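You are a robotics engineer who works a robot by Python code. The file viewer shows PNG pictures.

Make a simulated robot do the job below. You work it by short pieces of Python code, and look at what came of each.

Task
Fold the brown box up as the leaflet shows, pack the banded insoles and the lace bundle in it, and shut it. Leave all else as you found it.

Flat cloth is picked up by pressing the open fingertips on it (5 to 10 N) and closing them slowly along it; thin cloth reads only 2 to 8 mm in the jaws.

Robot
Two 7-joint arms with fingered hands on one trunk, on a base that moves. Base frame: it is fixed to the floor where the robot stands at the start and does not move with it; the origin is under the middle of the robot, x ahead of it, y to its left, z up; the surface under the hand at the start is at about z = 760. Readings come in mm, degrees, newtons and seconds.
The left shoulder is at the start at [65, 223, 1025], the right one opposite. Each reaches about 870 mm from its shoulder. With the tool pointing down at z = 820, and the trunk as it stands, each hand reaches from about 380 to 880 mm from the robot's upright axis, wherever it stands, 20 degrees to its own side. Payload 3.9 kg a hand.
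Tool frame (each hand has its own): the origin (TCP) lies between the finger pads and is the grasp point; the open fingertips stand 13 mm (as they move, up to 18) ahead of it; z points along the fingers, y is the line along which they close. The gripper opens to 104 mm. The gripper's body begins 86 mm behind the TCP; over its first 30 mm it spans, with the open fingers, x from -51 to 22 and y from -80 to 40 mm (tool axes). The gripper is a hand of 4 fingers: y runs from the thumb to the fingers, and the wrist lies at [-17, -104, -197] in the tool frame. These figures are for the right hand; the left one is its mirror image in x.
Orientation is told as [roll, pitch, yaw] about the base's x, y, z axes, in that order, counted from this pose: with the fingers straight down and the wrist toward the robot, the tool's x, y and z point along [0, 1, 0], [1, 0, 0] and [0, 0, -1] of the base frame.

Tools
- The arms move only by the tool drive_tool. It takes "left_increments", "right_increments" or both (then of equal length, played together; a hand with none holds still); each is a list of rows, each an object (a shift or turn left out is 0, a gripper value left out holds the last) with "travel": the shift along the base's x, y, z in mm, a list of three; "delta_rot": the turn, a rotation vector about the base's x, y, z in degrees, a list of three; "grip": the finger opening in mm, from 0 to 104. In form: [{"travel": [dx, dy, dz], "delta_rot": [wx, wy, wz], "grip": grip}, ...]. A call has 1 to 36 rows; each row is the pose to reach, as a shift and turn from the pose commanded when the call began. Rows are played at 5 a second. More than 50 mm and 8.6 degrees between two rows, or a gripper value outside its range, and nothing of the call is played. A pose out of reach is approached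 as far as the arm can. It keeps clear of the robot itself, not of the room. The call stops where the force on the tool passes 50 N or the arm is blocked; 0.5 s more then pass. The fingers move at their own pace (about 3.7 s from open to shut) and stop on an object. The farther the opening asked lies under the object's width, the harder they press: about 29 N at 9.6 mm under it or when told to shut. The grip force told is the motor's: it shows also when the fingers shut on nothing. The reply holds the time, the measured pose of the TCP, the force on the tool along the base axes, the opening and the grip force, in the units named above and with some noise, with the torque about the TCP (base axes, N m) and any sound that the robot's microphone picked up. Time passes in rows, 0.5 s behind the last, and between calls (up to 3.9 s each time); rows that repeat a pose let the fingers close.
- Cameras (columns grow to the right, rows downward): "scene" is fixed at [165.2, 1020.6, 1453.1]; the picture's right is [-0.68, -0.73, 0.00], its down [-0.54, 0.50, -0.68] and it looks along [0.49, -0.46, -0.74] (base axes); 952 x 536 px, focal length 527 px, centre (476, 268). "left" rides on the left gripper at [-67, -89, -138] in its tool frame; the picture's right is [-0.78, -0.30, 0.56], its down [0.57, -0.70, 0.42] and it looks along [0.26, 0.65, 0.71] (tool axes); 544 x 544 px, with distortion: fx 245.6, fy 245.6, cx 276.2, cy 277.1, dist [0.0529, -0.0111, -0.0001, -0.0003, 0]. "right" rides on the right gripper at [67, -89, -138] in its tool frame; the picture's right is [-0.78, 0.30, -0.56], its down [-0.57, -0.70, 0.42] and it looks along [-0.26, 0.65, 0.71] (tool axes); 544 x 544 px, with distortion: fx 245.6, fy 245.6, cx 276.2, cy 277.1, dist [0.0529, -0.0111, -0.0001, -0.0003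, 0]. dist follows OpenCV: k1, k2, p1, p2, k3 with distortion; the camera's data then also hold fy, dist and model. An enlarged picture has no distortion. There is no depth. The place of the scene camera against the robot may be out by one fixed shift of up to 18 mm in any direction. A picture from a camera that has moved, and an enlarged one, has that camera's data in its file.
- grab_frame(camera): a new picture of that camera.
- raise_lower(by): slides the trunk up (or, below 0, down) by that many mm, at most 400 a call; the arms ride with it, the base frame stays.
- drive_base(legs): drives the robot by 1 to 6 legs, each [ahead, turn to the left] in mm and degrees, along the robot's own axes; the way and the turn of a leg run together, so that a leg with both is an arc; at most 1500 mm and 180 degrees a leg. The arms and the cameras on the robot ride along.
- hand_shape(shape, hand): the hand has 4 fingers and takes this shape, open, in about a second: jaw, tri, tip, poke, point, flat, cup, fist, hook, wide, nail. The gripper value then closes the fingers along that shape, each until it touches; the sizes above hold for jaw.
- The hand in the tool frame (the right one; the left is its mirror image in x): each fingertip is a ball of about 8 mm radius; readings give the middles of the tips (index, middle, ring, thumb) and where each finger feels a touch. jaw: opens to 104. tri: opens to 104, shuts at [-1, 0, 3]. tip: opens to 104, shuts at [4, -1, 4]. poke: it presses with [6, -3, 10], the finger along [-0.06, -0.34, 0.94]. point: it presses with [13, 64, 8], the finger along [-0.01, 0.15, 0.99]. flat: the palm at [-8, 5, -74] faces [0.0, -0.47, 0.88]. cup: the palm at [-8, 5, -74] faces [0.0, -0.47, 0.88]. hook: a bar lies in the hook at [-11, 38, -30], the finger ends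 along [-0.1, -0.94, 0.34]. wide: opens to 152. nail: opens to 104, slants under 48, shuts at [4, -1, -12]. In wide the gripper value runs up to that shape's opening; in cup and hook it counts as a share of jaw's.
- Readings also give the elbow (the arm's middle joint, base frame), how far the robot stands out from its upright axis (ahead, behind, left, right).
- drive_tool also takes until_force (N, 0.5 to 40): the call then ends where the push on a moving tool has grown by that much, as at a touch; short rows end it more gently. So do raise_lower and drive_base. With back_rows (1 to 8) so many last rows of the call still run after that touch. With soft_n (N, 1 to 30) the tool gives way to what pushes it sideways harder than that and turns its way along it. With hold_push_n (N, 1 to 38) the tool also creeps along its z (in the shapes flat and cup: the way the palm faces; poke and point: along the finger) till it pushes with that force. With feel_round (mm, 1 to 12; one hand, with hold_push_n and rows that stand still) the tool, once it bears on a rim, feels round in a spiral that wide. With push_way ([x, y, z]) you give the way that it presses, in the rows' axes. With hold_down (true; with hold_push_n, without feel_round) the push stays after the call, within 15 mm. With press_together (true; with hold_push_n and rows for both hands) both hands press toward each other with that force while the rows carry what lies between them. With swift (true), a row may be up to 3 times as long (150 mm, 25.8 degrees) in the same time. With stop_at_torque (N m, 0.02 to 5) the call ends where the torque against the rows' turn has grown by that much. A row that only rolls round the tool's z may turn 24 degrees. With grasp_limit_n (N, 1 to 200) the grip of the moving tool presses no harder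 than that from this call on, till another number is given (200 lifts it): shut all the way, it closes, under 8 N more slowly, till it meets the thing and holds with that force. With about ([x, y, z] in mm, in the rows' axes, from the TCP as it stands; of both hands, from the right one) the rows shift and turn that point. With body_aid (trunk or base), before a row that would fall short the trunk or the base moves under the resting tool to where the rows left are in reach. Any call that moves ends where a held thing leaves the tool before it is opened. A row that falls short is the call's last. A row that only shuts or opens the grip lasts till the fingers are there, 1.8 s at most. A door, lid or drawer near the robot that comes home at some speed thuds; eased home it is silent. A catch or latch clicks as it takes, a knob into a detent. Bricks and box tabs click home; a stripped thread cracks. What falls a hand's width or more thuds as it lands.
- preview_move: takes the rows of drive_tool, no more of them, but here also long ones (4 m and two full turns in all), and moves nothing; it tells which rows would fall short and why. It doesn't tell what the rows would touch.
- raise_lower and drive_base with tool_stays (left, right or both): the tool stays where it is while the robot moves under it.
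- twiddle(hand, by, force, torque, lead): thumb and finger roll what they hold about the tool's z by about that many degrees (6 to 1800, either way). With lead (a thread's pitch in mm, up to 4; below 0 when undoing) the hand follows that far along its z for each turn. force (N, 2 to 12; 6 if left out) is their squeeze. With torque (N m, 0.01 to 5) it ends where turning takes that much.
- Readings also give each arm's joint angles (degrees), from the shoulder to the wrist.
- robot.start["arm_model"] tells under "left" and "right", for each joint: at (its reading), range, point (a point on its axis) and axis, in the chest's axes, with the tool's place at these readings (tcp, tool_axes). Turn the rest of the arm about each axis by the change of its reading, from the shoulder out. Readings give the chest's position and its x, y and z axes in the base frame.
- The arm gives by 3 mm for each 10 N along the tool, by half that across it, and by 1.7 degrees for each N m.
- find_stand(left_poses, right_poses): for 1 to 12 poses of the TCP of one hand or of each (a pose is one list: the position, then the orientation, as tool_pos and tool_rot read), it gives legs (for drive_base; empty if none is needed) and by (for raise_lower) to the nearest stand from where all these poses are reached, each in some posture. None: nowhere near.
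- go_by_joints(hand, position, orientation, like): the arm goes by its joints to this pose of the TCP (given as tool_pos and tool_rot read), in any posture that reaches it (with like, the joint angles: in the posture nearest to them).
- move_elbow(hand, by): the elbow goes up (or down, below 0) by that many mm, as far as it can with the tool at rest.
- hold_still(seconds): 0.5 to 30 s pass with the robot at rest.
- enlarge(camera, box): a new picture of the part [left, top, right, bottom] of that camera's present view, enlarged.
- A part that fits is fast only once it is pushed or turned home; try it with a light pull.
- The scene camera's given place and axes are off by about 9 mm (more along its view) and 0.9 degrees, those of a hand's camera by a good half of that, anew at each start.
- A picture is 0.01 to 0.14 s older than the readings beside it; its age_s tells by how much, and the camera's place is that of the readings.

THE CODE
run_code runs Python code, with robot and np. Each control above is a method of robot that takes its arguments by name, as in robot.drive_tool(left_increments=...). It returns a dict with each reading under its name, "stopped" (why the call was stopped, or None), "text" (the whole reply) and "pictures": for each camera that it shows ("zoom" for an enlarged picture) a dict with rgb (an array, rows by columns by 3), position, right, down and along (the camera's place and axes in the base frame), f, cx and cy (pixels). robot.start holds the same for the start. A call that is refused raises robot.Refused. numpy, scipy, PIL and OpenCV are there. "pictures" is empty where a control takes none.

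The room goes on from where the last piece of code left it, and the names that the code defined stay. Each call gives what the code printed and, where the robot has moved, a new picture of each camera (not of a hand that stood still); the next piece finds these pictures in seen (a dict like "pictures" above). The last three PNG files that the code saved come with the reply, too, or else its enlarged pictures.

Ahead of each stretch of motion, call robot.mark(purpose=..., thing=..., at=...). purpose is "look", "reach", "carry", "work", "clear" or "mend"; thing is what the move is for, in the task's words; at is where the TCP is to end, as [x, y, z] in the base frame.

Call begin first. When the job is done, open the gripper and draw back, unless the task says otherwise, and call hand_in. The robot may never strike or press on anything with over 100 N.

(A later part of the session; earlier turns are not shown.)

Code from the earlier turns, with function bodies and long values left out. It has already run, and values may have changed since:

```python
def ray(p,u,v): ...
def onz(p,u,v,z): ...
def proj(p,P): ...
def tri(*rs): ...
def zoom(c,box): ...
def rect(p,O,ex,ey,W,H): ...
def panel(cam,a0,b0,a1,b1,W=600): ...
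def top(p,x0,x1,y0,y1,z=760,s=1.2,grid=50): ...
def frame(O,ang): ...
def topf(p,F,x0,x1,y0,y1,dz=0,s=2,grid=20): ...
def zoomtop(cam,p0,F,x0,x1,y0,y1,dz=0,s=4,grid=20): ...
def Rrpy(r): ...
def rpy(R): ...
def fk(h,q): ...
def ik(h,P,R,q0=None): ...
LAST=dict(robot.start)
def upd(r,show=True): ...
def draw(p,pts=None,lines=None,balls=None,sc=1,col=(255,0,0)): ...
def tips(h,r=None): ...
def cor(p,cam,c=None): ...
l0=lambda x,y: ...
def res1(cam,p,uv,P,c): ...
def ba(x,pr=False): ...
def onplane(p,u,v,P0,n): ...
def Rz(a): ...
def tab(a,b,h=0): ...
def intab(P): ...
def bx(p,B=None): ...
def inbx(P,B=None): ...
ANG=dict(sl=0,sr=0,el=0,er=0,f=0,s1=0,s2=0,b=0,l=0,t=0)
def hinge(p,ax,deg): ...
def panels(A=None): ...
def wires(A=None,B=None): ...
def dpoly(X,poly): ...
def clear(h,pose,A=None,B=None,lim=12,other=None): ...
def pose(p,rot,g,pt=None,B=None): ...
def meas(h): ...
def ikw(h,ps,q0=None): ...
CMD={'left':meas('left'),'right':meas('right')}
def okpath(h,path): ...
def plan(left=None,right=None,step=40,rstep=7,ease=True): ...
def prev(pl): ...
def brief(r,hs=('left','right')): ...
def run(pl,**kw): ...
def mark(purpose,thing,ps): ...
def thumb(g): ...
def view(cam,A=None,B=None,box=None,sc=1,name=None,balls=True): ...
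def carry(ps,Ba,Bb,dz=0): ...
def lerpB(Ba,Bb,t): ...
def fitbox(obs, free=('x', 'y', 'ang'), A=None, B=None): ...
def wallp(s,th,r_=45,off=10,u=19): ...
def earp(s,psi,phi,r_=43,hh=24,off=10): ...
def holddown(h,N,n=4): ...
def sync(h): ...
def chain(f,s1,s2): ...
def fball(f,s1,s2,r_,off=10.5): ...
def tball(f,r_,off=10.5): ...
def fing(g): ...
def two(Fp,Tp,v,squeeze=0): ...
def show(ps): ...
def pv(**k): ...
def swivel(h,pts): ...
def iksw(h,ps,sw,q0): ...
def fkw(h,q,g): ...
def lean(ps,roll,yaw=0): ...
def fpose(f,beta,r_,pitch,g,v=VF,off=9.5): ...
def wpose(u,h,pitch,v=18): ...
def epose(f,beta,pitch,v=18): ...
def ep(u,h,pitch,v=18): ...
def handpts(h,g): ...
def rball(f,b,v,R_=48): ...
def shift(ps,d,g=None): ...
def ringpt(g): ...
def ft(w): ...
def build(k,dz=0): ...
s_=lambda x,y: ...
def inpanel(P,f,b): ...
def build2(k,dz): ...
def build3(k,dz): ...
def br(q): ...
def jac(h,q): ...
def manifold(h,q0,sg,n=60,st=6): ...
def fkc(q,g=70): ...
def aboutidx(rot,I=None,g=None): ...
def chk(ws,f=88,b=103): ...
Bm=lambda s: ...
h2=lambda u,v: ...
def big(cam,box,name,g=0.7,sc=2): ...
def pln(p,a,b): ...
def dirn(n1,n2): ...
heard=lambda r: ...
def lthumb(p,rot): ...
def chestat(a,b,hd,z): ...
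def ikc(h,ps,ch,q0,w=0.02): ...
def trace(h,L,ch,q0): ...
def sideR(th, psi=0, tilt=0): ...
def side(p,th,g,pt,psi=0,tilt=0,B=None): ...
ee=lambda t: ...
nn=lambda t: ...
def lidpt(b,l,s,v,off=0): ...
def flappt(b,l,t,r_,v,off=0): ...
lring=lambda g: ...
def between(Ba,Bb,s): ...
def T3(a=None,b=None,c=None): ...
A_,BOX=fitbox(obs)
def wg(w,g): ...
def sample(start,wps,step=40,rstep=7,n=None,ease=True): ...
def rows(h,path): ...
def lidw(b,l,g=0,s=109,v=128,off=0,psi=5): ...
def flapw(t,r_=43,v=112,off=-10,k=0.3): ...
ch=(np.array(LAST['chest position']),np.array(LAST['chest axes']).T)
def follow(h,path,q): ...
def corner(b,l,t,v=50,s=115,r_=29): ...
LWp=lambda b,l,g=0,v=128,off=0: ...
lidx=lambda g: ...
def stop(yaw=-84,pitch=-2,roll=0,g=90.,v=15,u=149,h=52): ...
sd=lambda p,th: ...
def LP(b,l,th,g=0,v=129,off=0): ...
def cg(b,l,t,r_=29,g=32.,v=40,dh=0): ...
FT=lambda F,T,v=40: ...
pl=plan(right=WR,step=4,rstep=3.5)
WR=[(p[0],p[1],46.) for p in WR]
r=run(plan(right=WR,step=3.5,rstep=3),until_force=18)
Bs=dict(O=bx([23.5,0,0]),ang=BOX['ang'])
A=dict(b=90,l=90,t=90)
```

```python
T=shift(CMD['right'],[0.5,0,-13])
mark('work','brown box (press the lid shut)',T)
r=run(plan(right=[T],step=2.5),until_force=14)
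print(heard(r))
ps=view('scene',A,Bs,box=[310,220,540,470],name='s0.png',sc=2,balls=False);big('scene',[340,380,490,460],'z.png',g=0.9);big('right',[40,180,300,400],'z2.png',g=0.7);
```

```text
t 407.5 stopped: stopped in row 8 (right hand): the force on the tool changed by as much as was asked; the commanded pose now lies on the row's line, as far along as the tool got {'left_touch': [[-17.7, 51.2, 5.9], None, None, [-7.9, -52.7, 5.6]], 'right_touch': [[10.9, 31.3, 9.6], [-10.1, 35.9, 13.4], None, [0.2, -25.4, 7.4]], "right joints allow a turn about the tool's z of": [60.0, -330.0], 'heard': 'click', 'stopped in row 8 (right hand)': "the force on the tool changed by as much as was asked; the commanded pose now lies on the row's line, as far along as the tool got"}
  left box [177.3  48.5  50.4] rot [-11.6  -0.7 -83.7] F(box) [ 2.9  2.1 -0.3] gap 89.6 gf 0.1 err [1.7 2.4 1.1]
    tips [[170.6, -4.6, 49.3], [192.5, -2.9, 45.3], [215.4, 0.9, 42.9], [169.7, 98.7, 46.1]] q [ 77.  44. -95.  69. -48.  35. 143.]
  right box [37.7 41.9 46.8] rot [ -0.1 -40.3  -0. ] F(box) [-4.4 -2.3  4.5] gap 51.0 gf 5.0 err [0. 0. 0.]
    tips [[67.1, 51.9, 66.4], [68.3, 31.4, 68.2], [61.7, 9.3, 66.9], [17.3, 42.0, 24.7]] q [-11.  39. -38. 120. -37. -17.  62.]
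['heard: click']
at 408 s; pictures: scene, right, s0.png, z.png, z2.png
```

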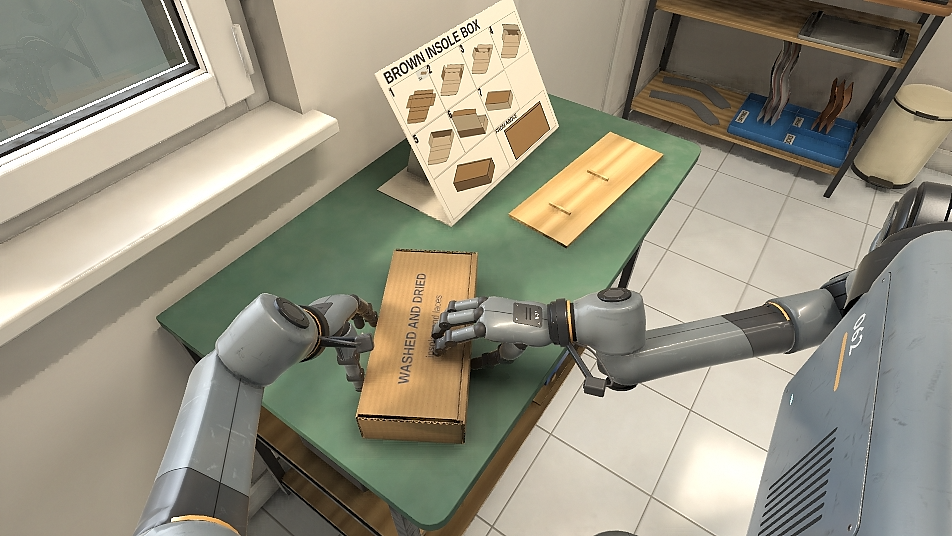

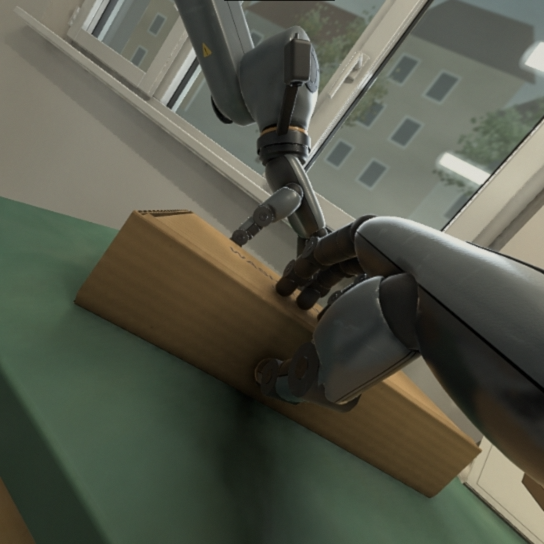

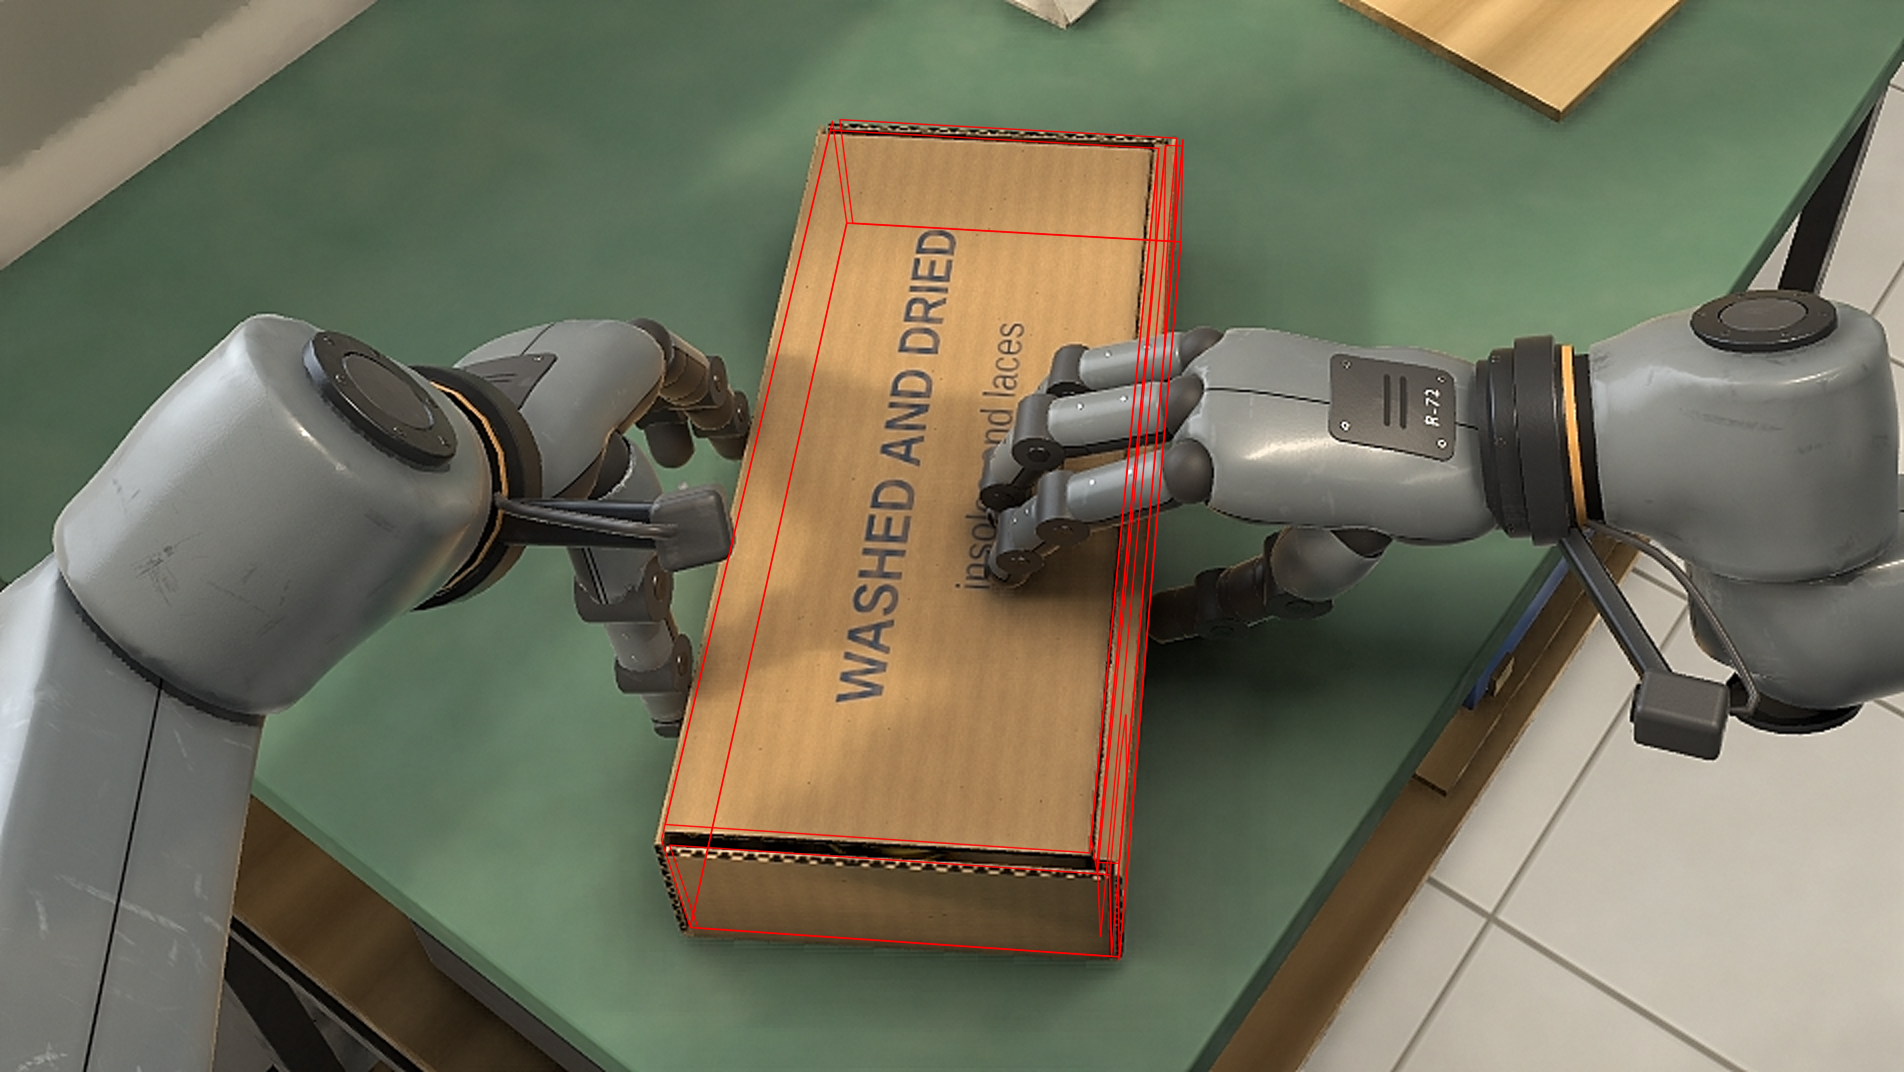

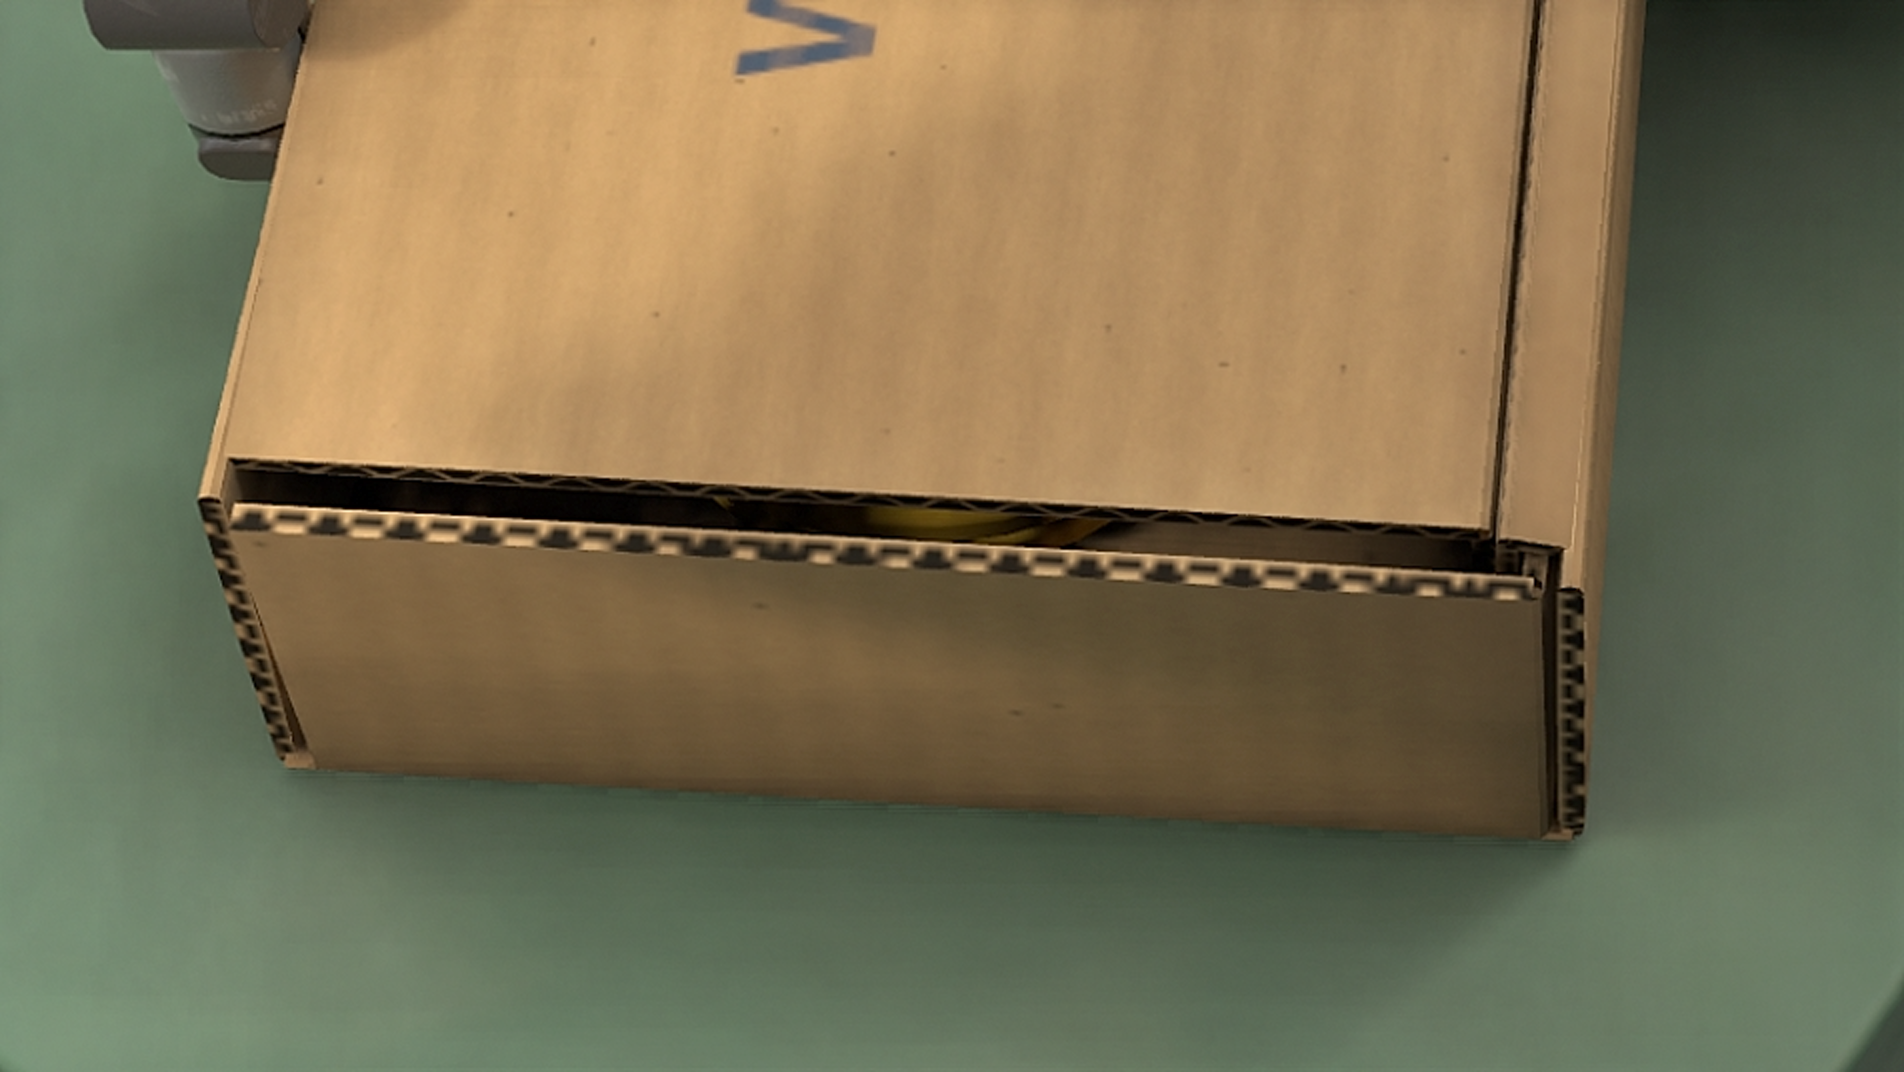

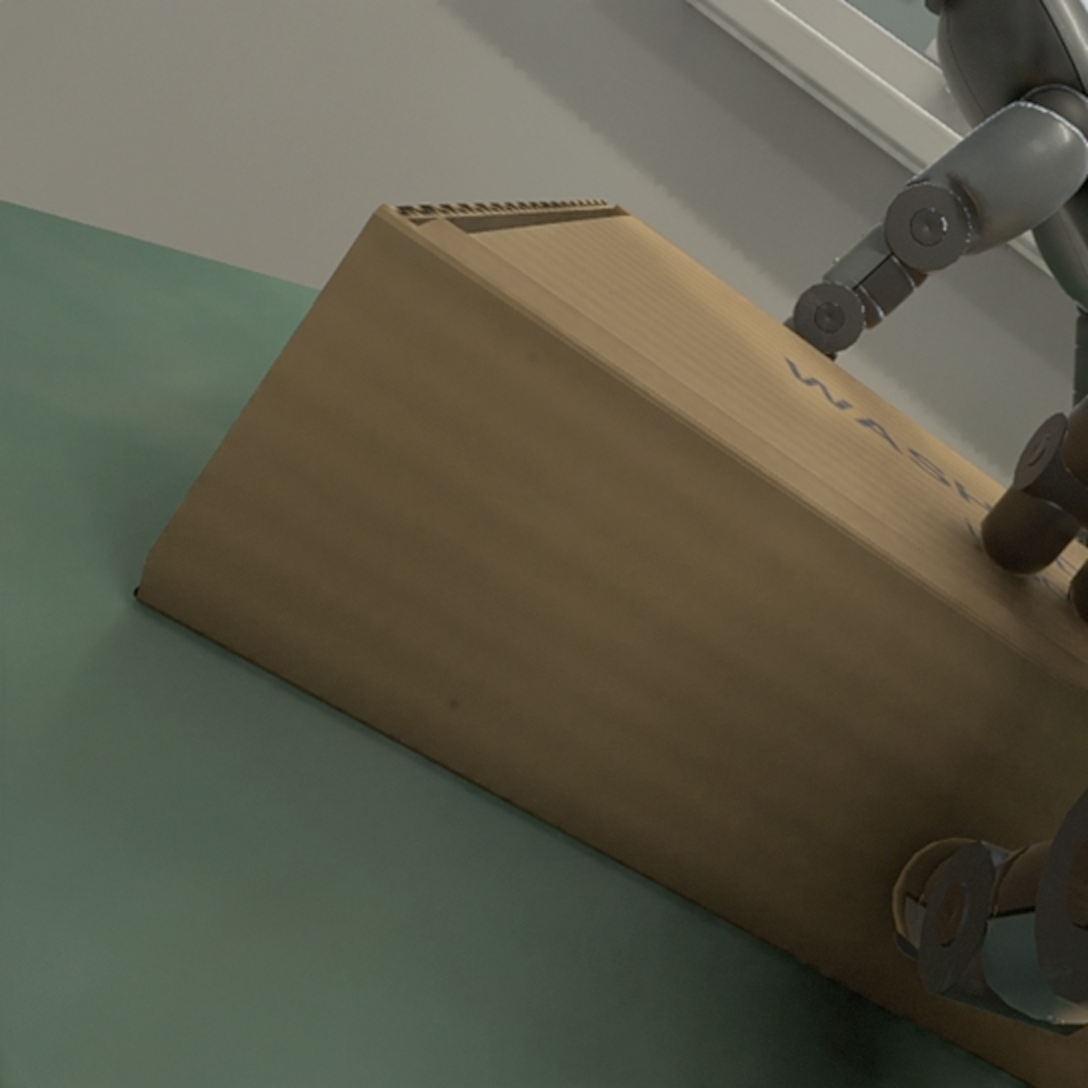

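```python
BOX.update(O=bx([25,0,0]));ANG.update(b=90,l=91,t=89)
sync('left');sync('right')
cR,cL=CMD['right'],CMD['left']
for p,rot in(([-70,50,90],[0,-42,0]),([-60,60,110],[0,-35,0]),([-20,40,170],[0,-10,0]),([-10,40,160],[0,-20,0]),([-80,40,70],[0,-45,0])):
    trace('right',[(str(p),pose(p,rot,70.))],ch,LAST['right_joint angles'])
WL=[shift(cL,[10,1,1],100.),shift(cL,[28,18,32],100.),shift(cL,[50,75,105],100.)]
print(pv(left=WL));trace('left',[('end',WL[-1])],ch,LAST['left_joint angles']);print(intab(WL[-1][0]))
```

```text
[-70, 50, 90] [-31.  44. -29. 135. -44. -11.  63.] err 0.0 elbow [-423. -555.  174.] wrist [-141. -359.  166.]
   [-60, 60, 110] [ -3.  75. -50. 141. -44. -35.  92.] err 0.7 elbow [-282. -642.  268.] wrist [-128. -340.  210.]
   [-20, 40, 170] [  5.  -2. -22. 141.   3. -99.  -3.] err 0.1 elbow [-254. -344.   82.] wrist [ -31. -305.  345.]
   [-10, 40, 160] [ 115.   81. -144.  141.  -16.  -36.  122.] err 4.0 elbow [-136. -582.  507.] wrist [ -43. -315.  307.]
   [-80, 40, 70] [-16.  71. -38. 128. -89. -26. 133.] err 0.0 elbow [-329. -637.  257.] wrist [-147. -374.  135.]
8/1 every row is in reach
   end [ 82.  60. -92.  76. -45.  47. 141.] err 0.0 elbow [-83. 260. 405.] wrist [207.  85. 343.]
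[225.8 -33.8 155.4]
at 408 s; pictures: scene
```

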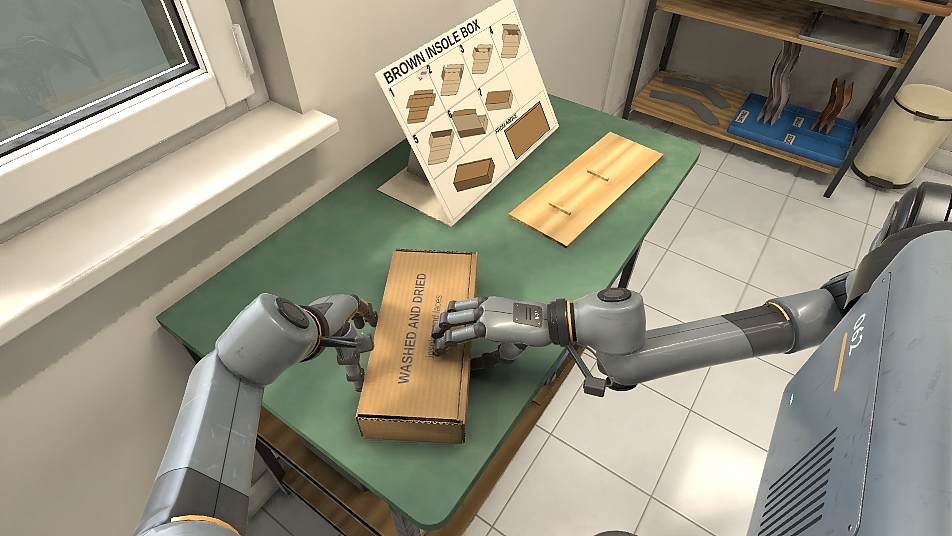

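```python
WR=[shift(cR,[-7,0,6],66.),shift(cR,[-24,0,26],76.),pose([-22,42,120],[0,-17,0],84.),pose([-12,42,205],[0,7,0],90.)]
WL=[shift(cL,[9,1,1],100.),shift(cL,[22,10,18],100.),shift(cL,[38,45,70],100.),shift(cL,[52,95,140],100.)]
t=pv(left=WL,right=WR);print(t)
trace('right',[(str(i),p) for i,p in enumerate(WR)],ch,LAST['right_joint angles'])
pl=plan(left=WL,right=WR,step=25)
pl['right']=[(p[0],p[1],max(p[2],64.)) for p in pl['right']];pl['left']=[(p[0],p[1],100.) for p in pl['left']]
for a,b in zip(pl['left'],pl['right']): print(clear('left',a,lim=6),clear('right',b,lim=6))
if 'every row' in t:
    mark('clear','brown box',WR[-1])
    r=run(pl);print(heard(r))
    big('scene',[310,220,540,470],'s0.png',g=0.9);big('scene',[340,380,490,460],'z.png',g=0.9);big('scene',[370,230,500,300],'z2.png',g=0.9);
```

```text
15/1 every row is in reach
   0 [-12.  40. -37. 121. -38. -17.  62.] err 0.0 elbow [-337. -542.  136.] wrist [ -70. -325.  135.]
   1 [-14.  44. -37. 127. -37. -19.  64.] err 0.0 elbow [-344. -560.  151.] wrist [ -84. -334.  155.]
   2 [-12.  -6. -25. 141.   1. -80. -13.] err 0.1 elbow [-337. -330.   81.] wrist [ -51. -314.  277.]
   3 [  31.   28.  -24.  135.   39. -112.   31.] err 0.0 elbow [-119. -467.  161.] wrist [  24. -269.  413.]
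['back-thumb 1', 'lid-thumb 3'] ['lid-index 1']
['back-thumb 3', 'lid-thumb 5'] ['lid-index 1']
[] ['lid-index 3']
[] ['lid-index 5']
[] []
[] []
[] []
[] []
[] []
[] []
[] []
[] []
[] []
[] []
[] []
t 413.1 stopped: None {"left joints allow a turn about the tool's z of": [80.0, -20.0], "right joints allow a turn about the tool's z of": [160.0, -220.0], 'heard': 'click'}
  left box [203.2 141.9 189.8] rot [-11.6  -0.5 -83.6] F(box) [0.1 0.  0. ] gap 94.2 gf 0.1 err [-1.2 -1.6 -0.6]
    tips [[196.0, 88.8, 187.8], [219.8, 86.0, 183.9], [243.7, 88.0, 181.9], [196.4, 200.0, 187.8]] q [ 84.  65. -90.  79. -45.  50. 142.]
  right box [-10.5  40.3 204.2] rot [0.1 7.6 0.1] F(box) [-0.7  0.3 -0.3] gap 88.6 gf 0.1 err [ 1.5 -1.7 -0.8]
    tips [[40.6, 52.3, 192.9], [40.7, 29.7, 193.2], [41.9, 6.8, 197.2], [-63.4, 40.8, 208.5]] q [  33.   33.  -26.  135.   44. -109.   35.]
['heard: click']
at 413 s; pictures: scene, right, left, s0.png, z.png, z2.png
```

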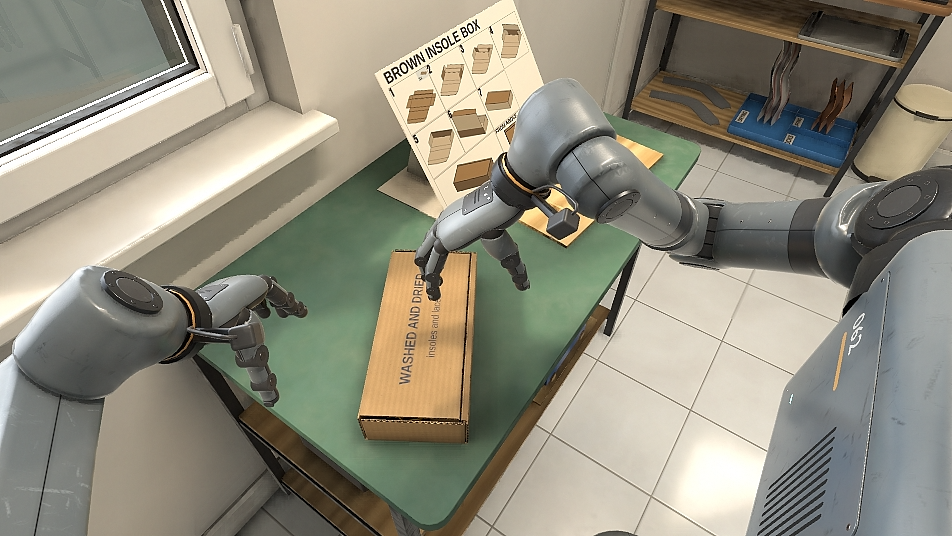

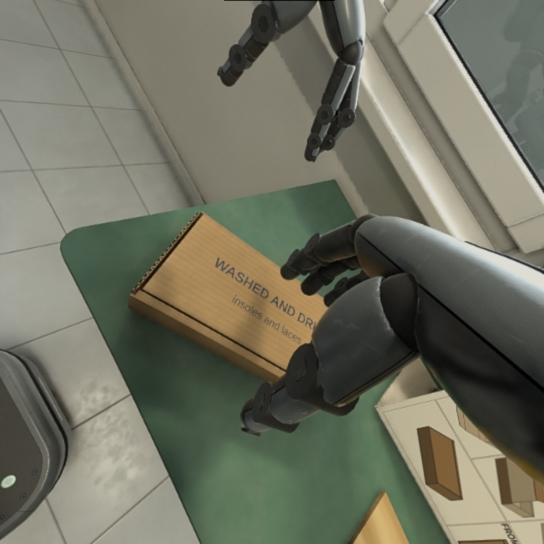

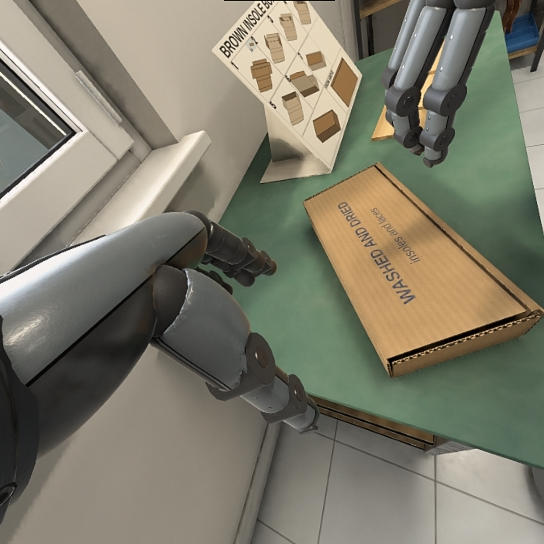

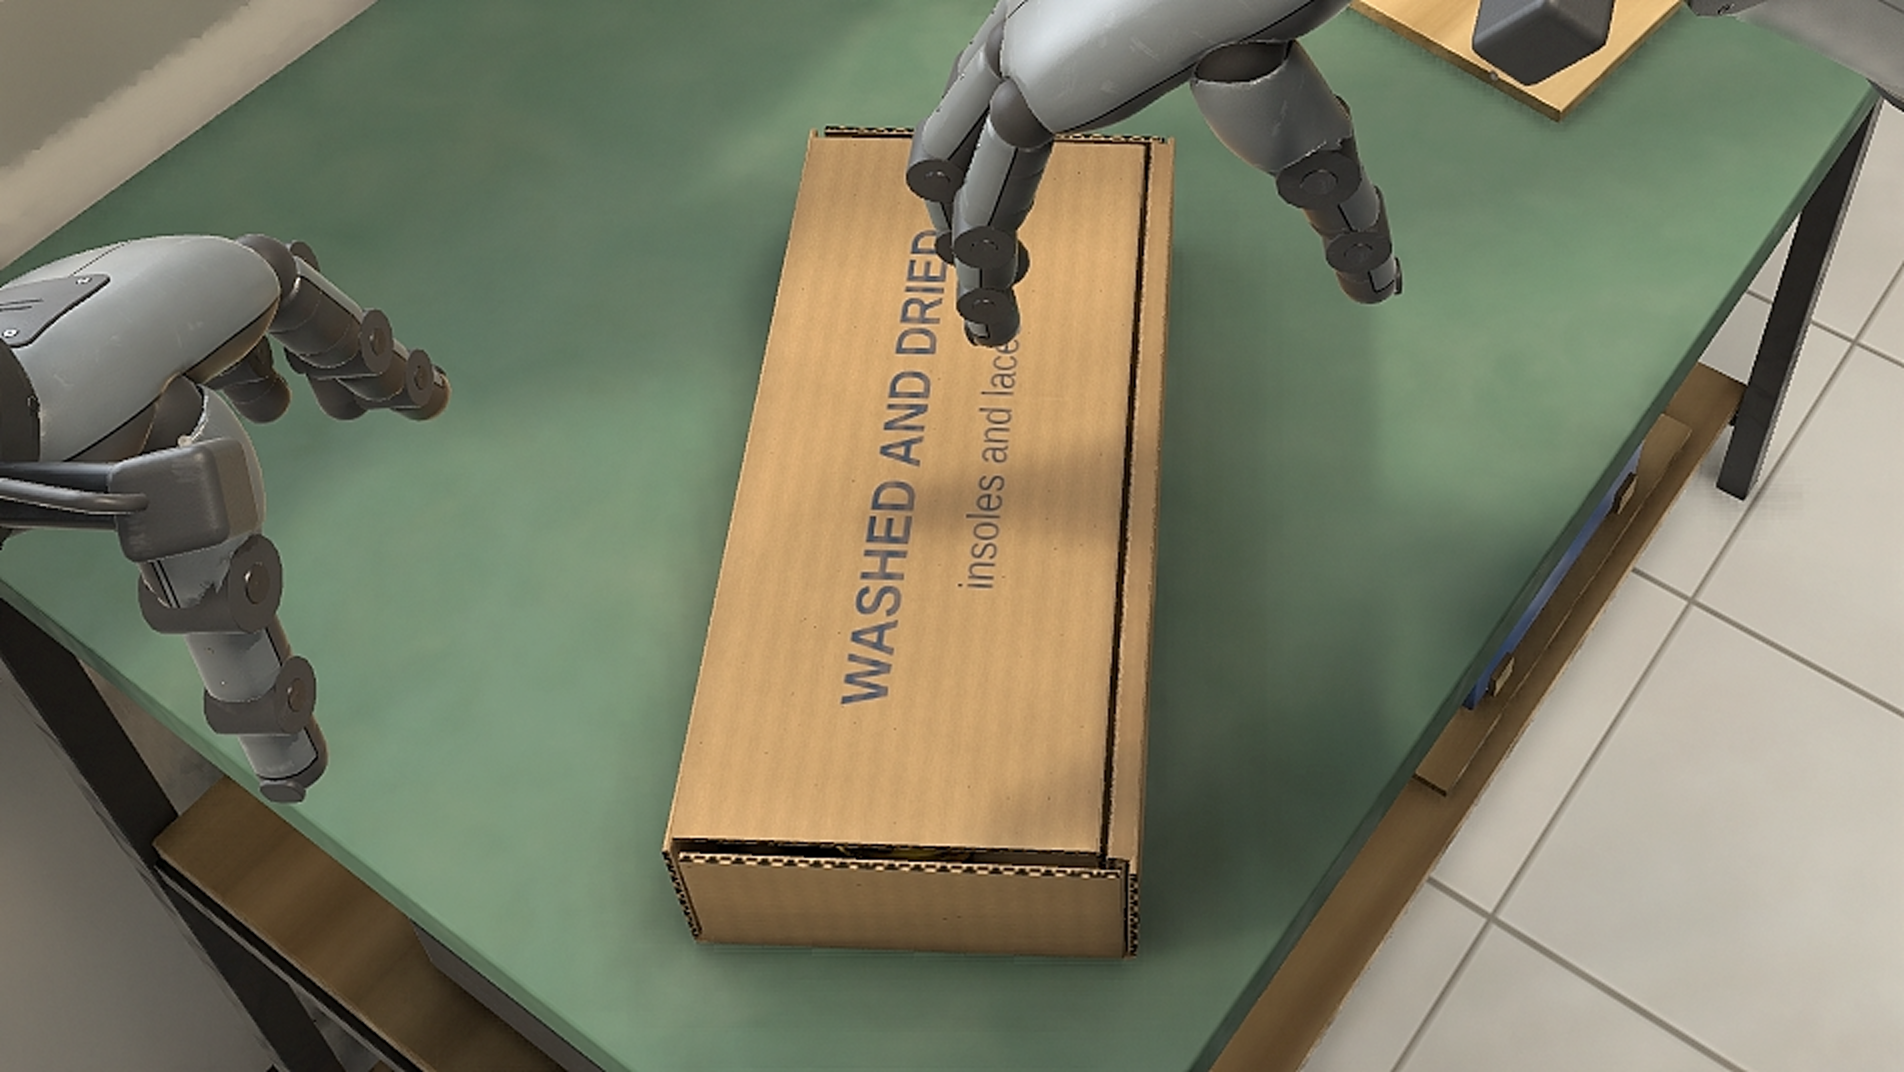

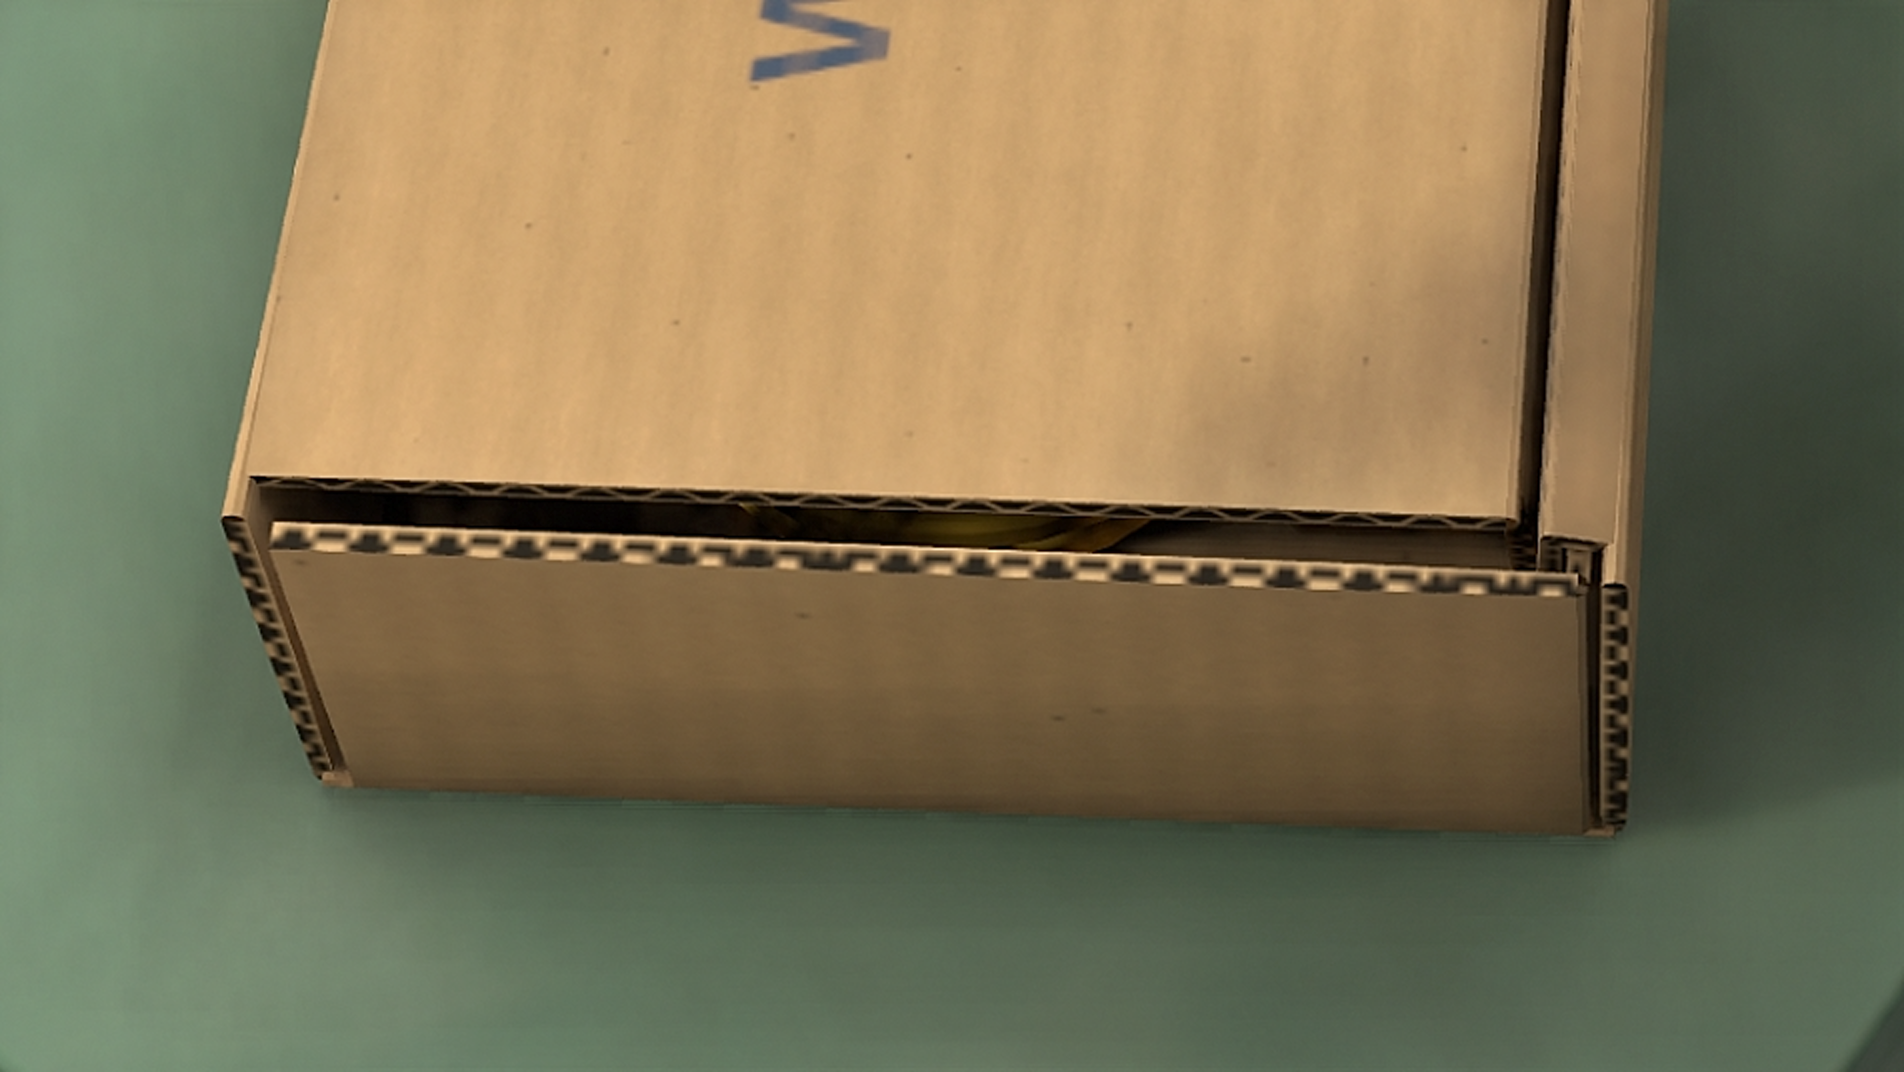

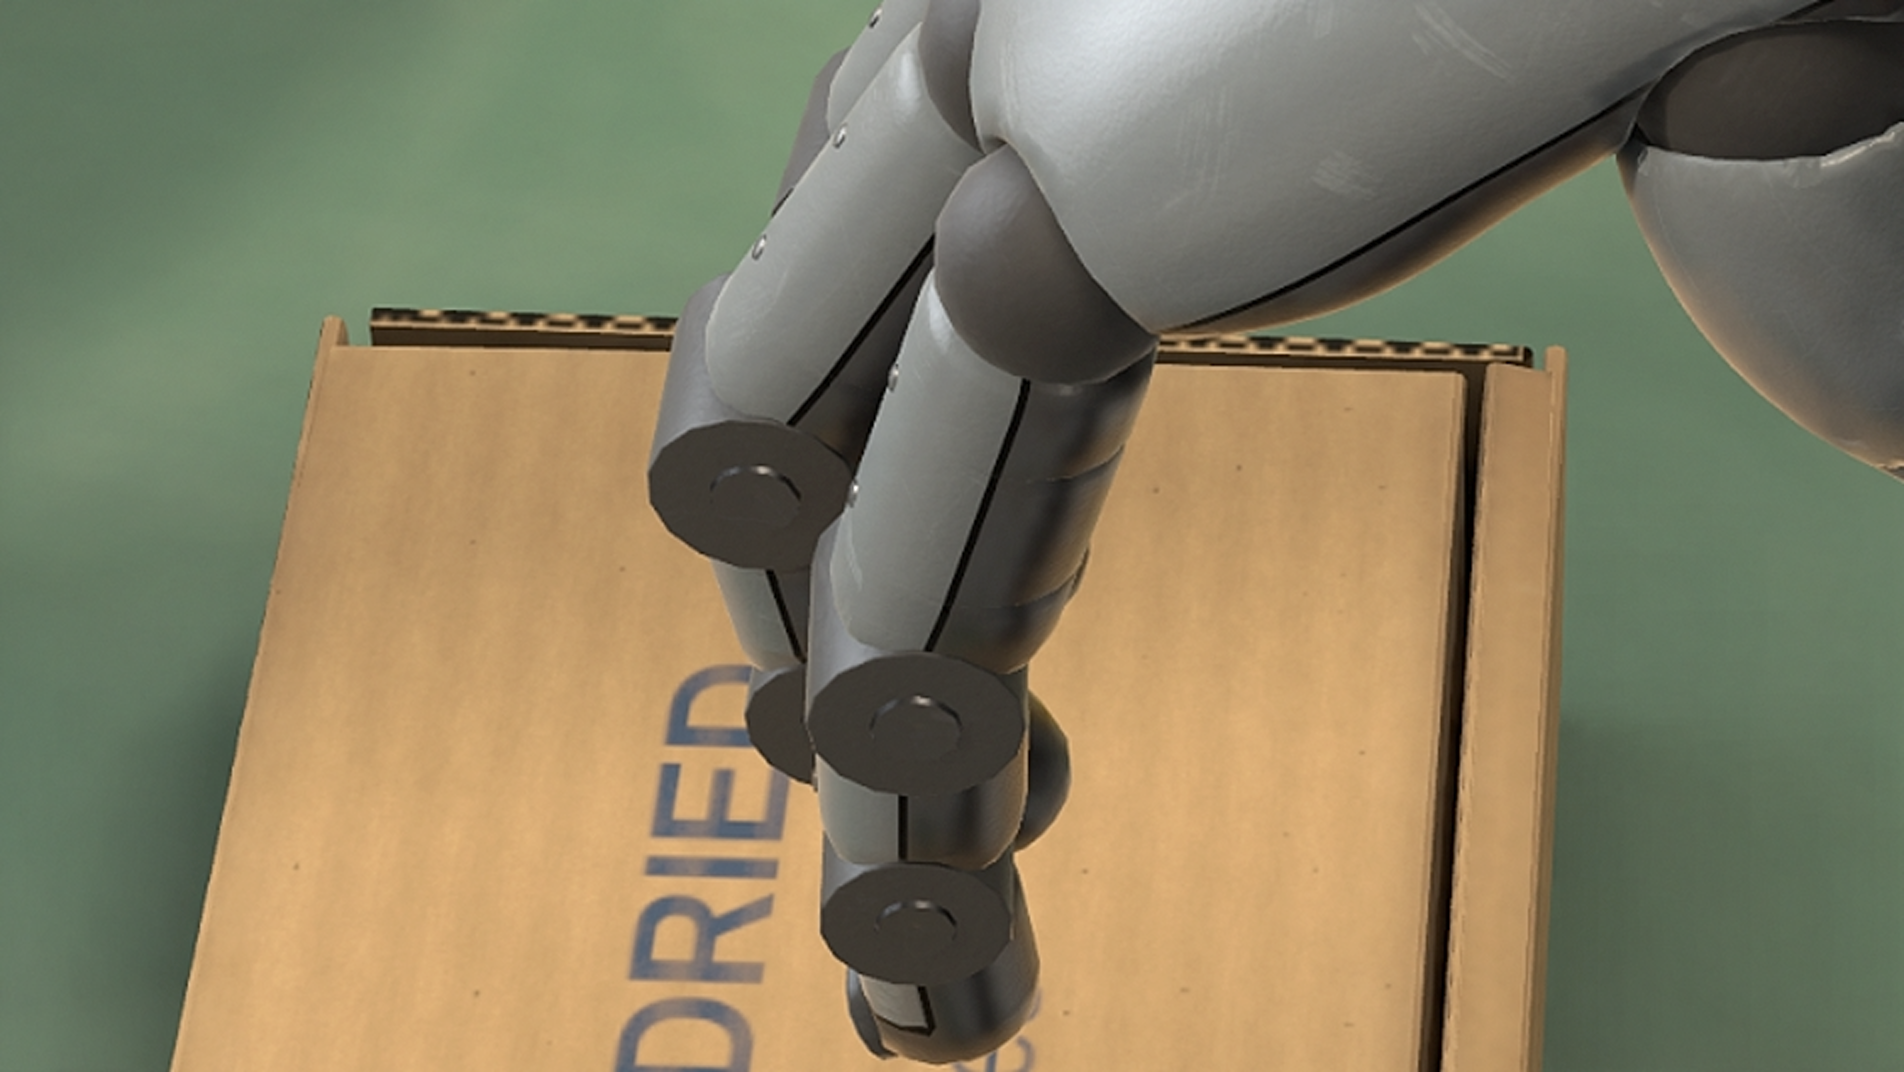

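```python
z0=big('scene',[440,400,490,450],'z0.png',g=0.9)
r=upd(robot.hold_still(seconds=8),False);print(heard(r))
z1=big('scene',[440,400,490,450],'z.png',g=0.9)
zl=big('left',[464,275,544,355],'zl.png',g=0.9);zr=big('right',[105,260,185,340],'zr.png',g=0.8)
import cv2
a=cv2.cvtColor(z0['rgb'],cv2.COLOR_RGB2GRAY).astype(np.float32);b=cv2.cvtColor(z1['rgb'],cv2.COLOR_RGB2GRAY).astype(np.float32)
print(a.shape,np.abs(cv2.GaussianBlur(a-b,(0,0),2)).max())
f=cv2.calcOpticalFlowFarneback(a.astype(np.uint8),b.astype(np.uint8),None,0.5,3,25,3,5,1.2,0)
g=np.hypot(*np.gradient(cv2.GaussianBlur(a,(0,0),2)))>3
print('flow px',np.percentile(np.linalg.norm(f[g],axis=1),[50,90,99]))
```

```text
[]
(536, 952) 3.0411417
flow px [0.  0.1 0.2]
at 421 s; pictures: scene, z.png, zl.png, zr.png
```

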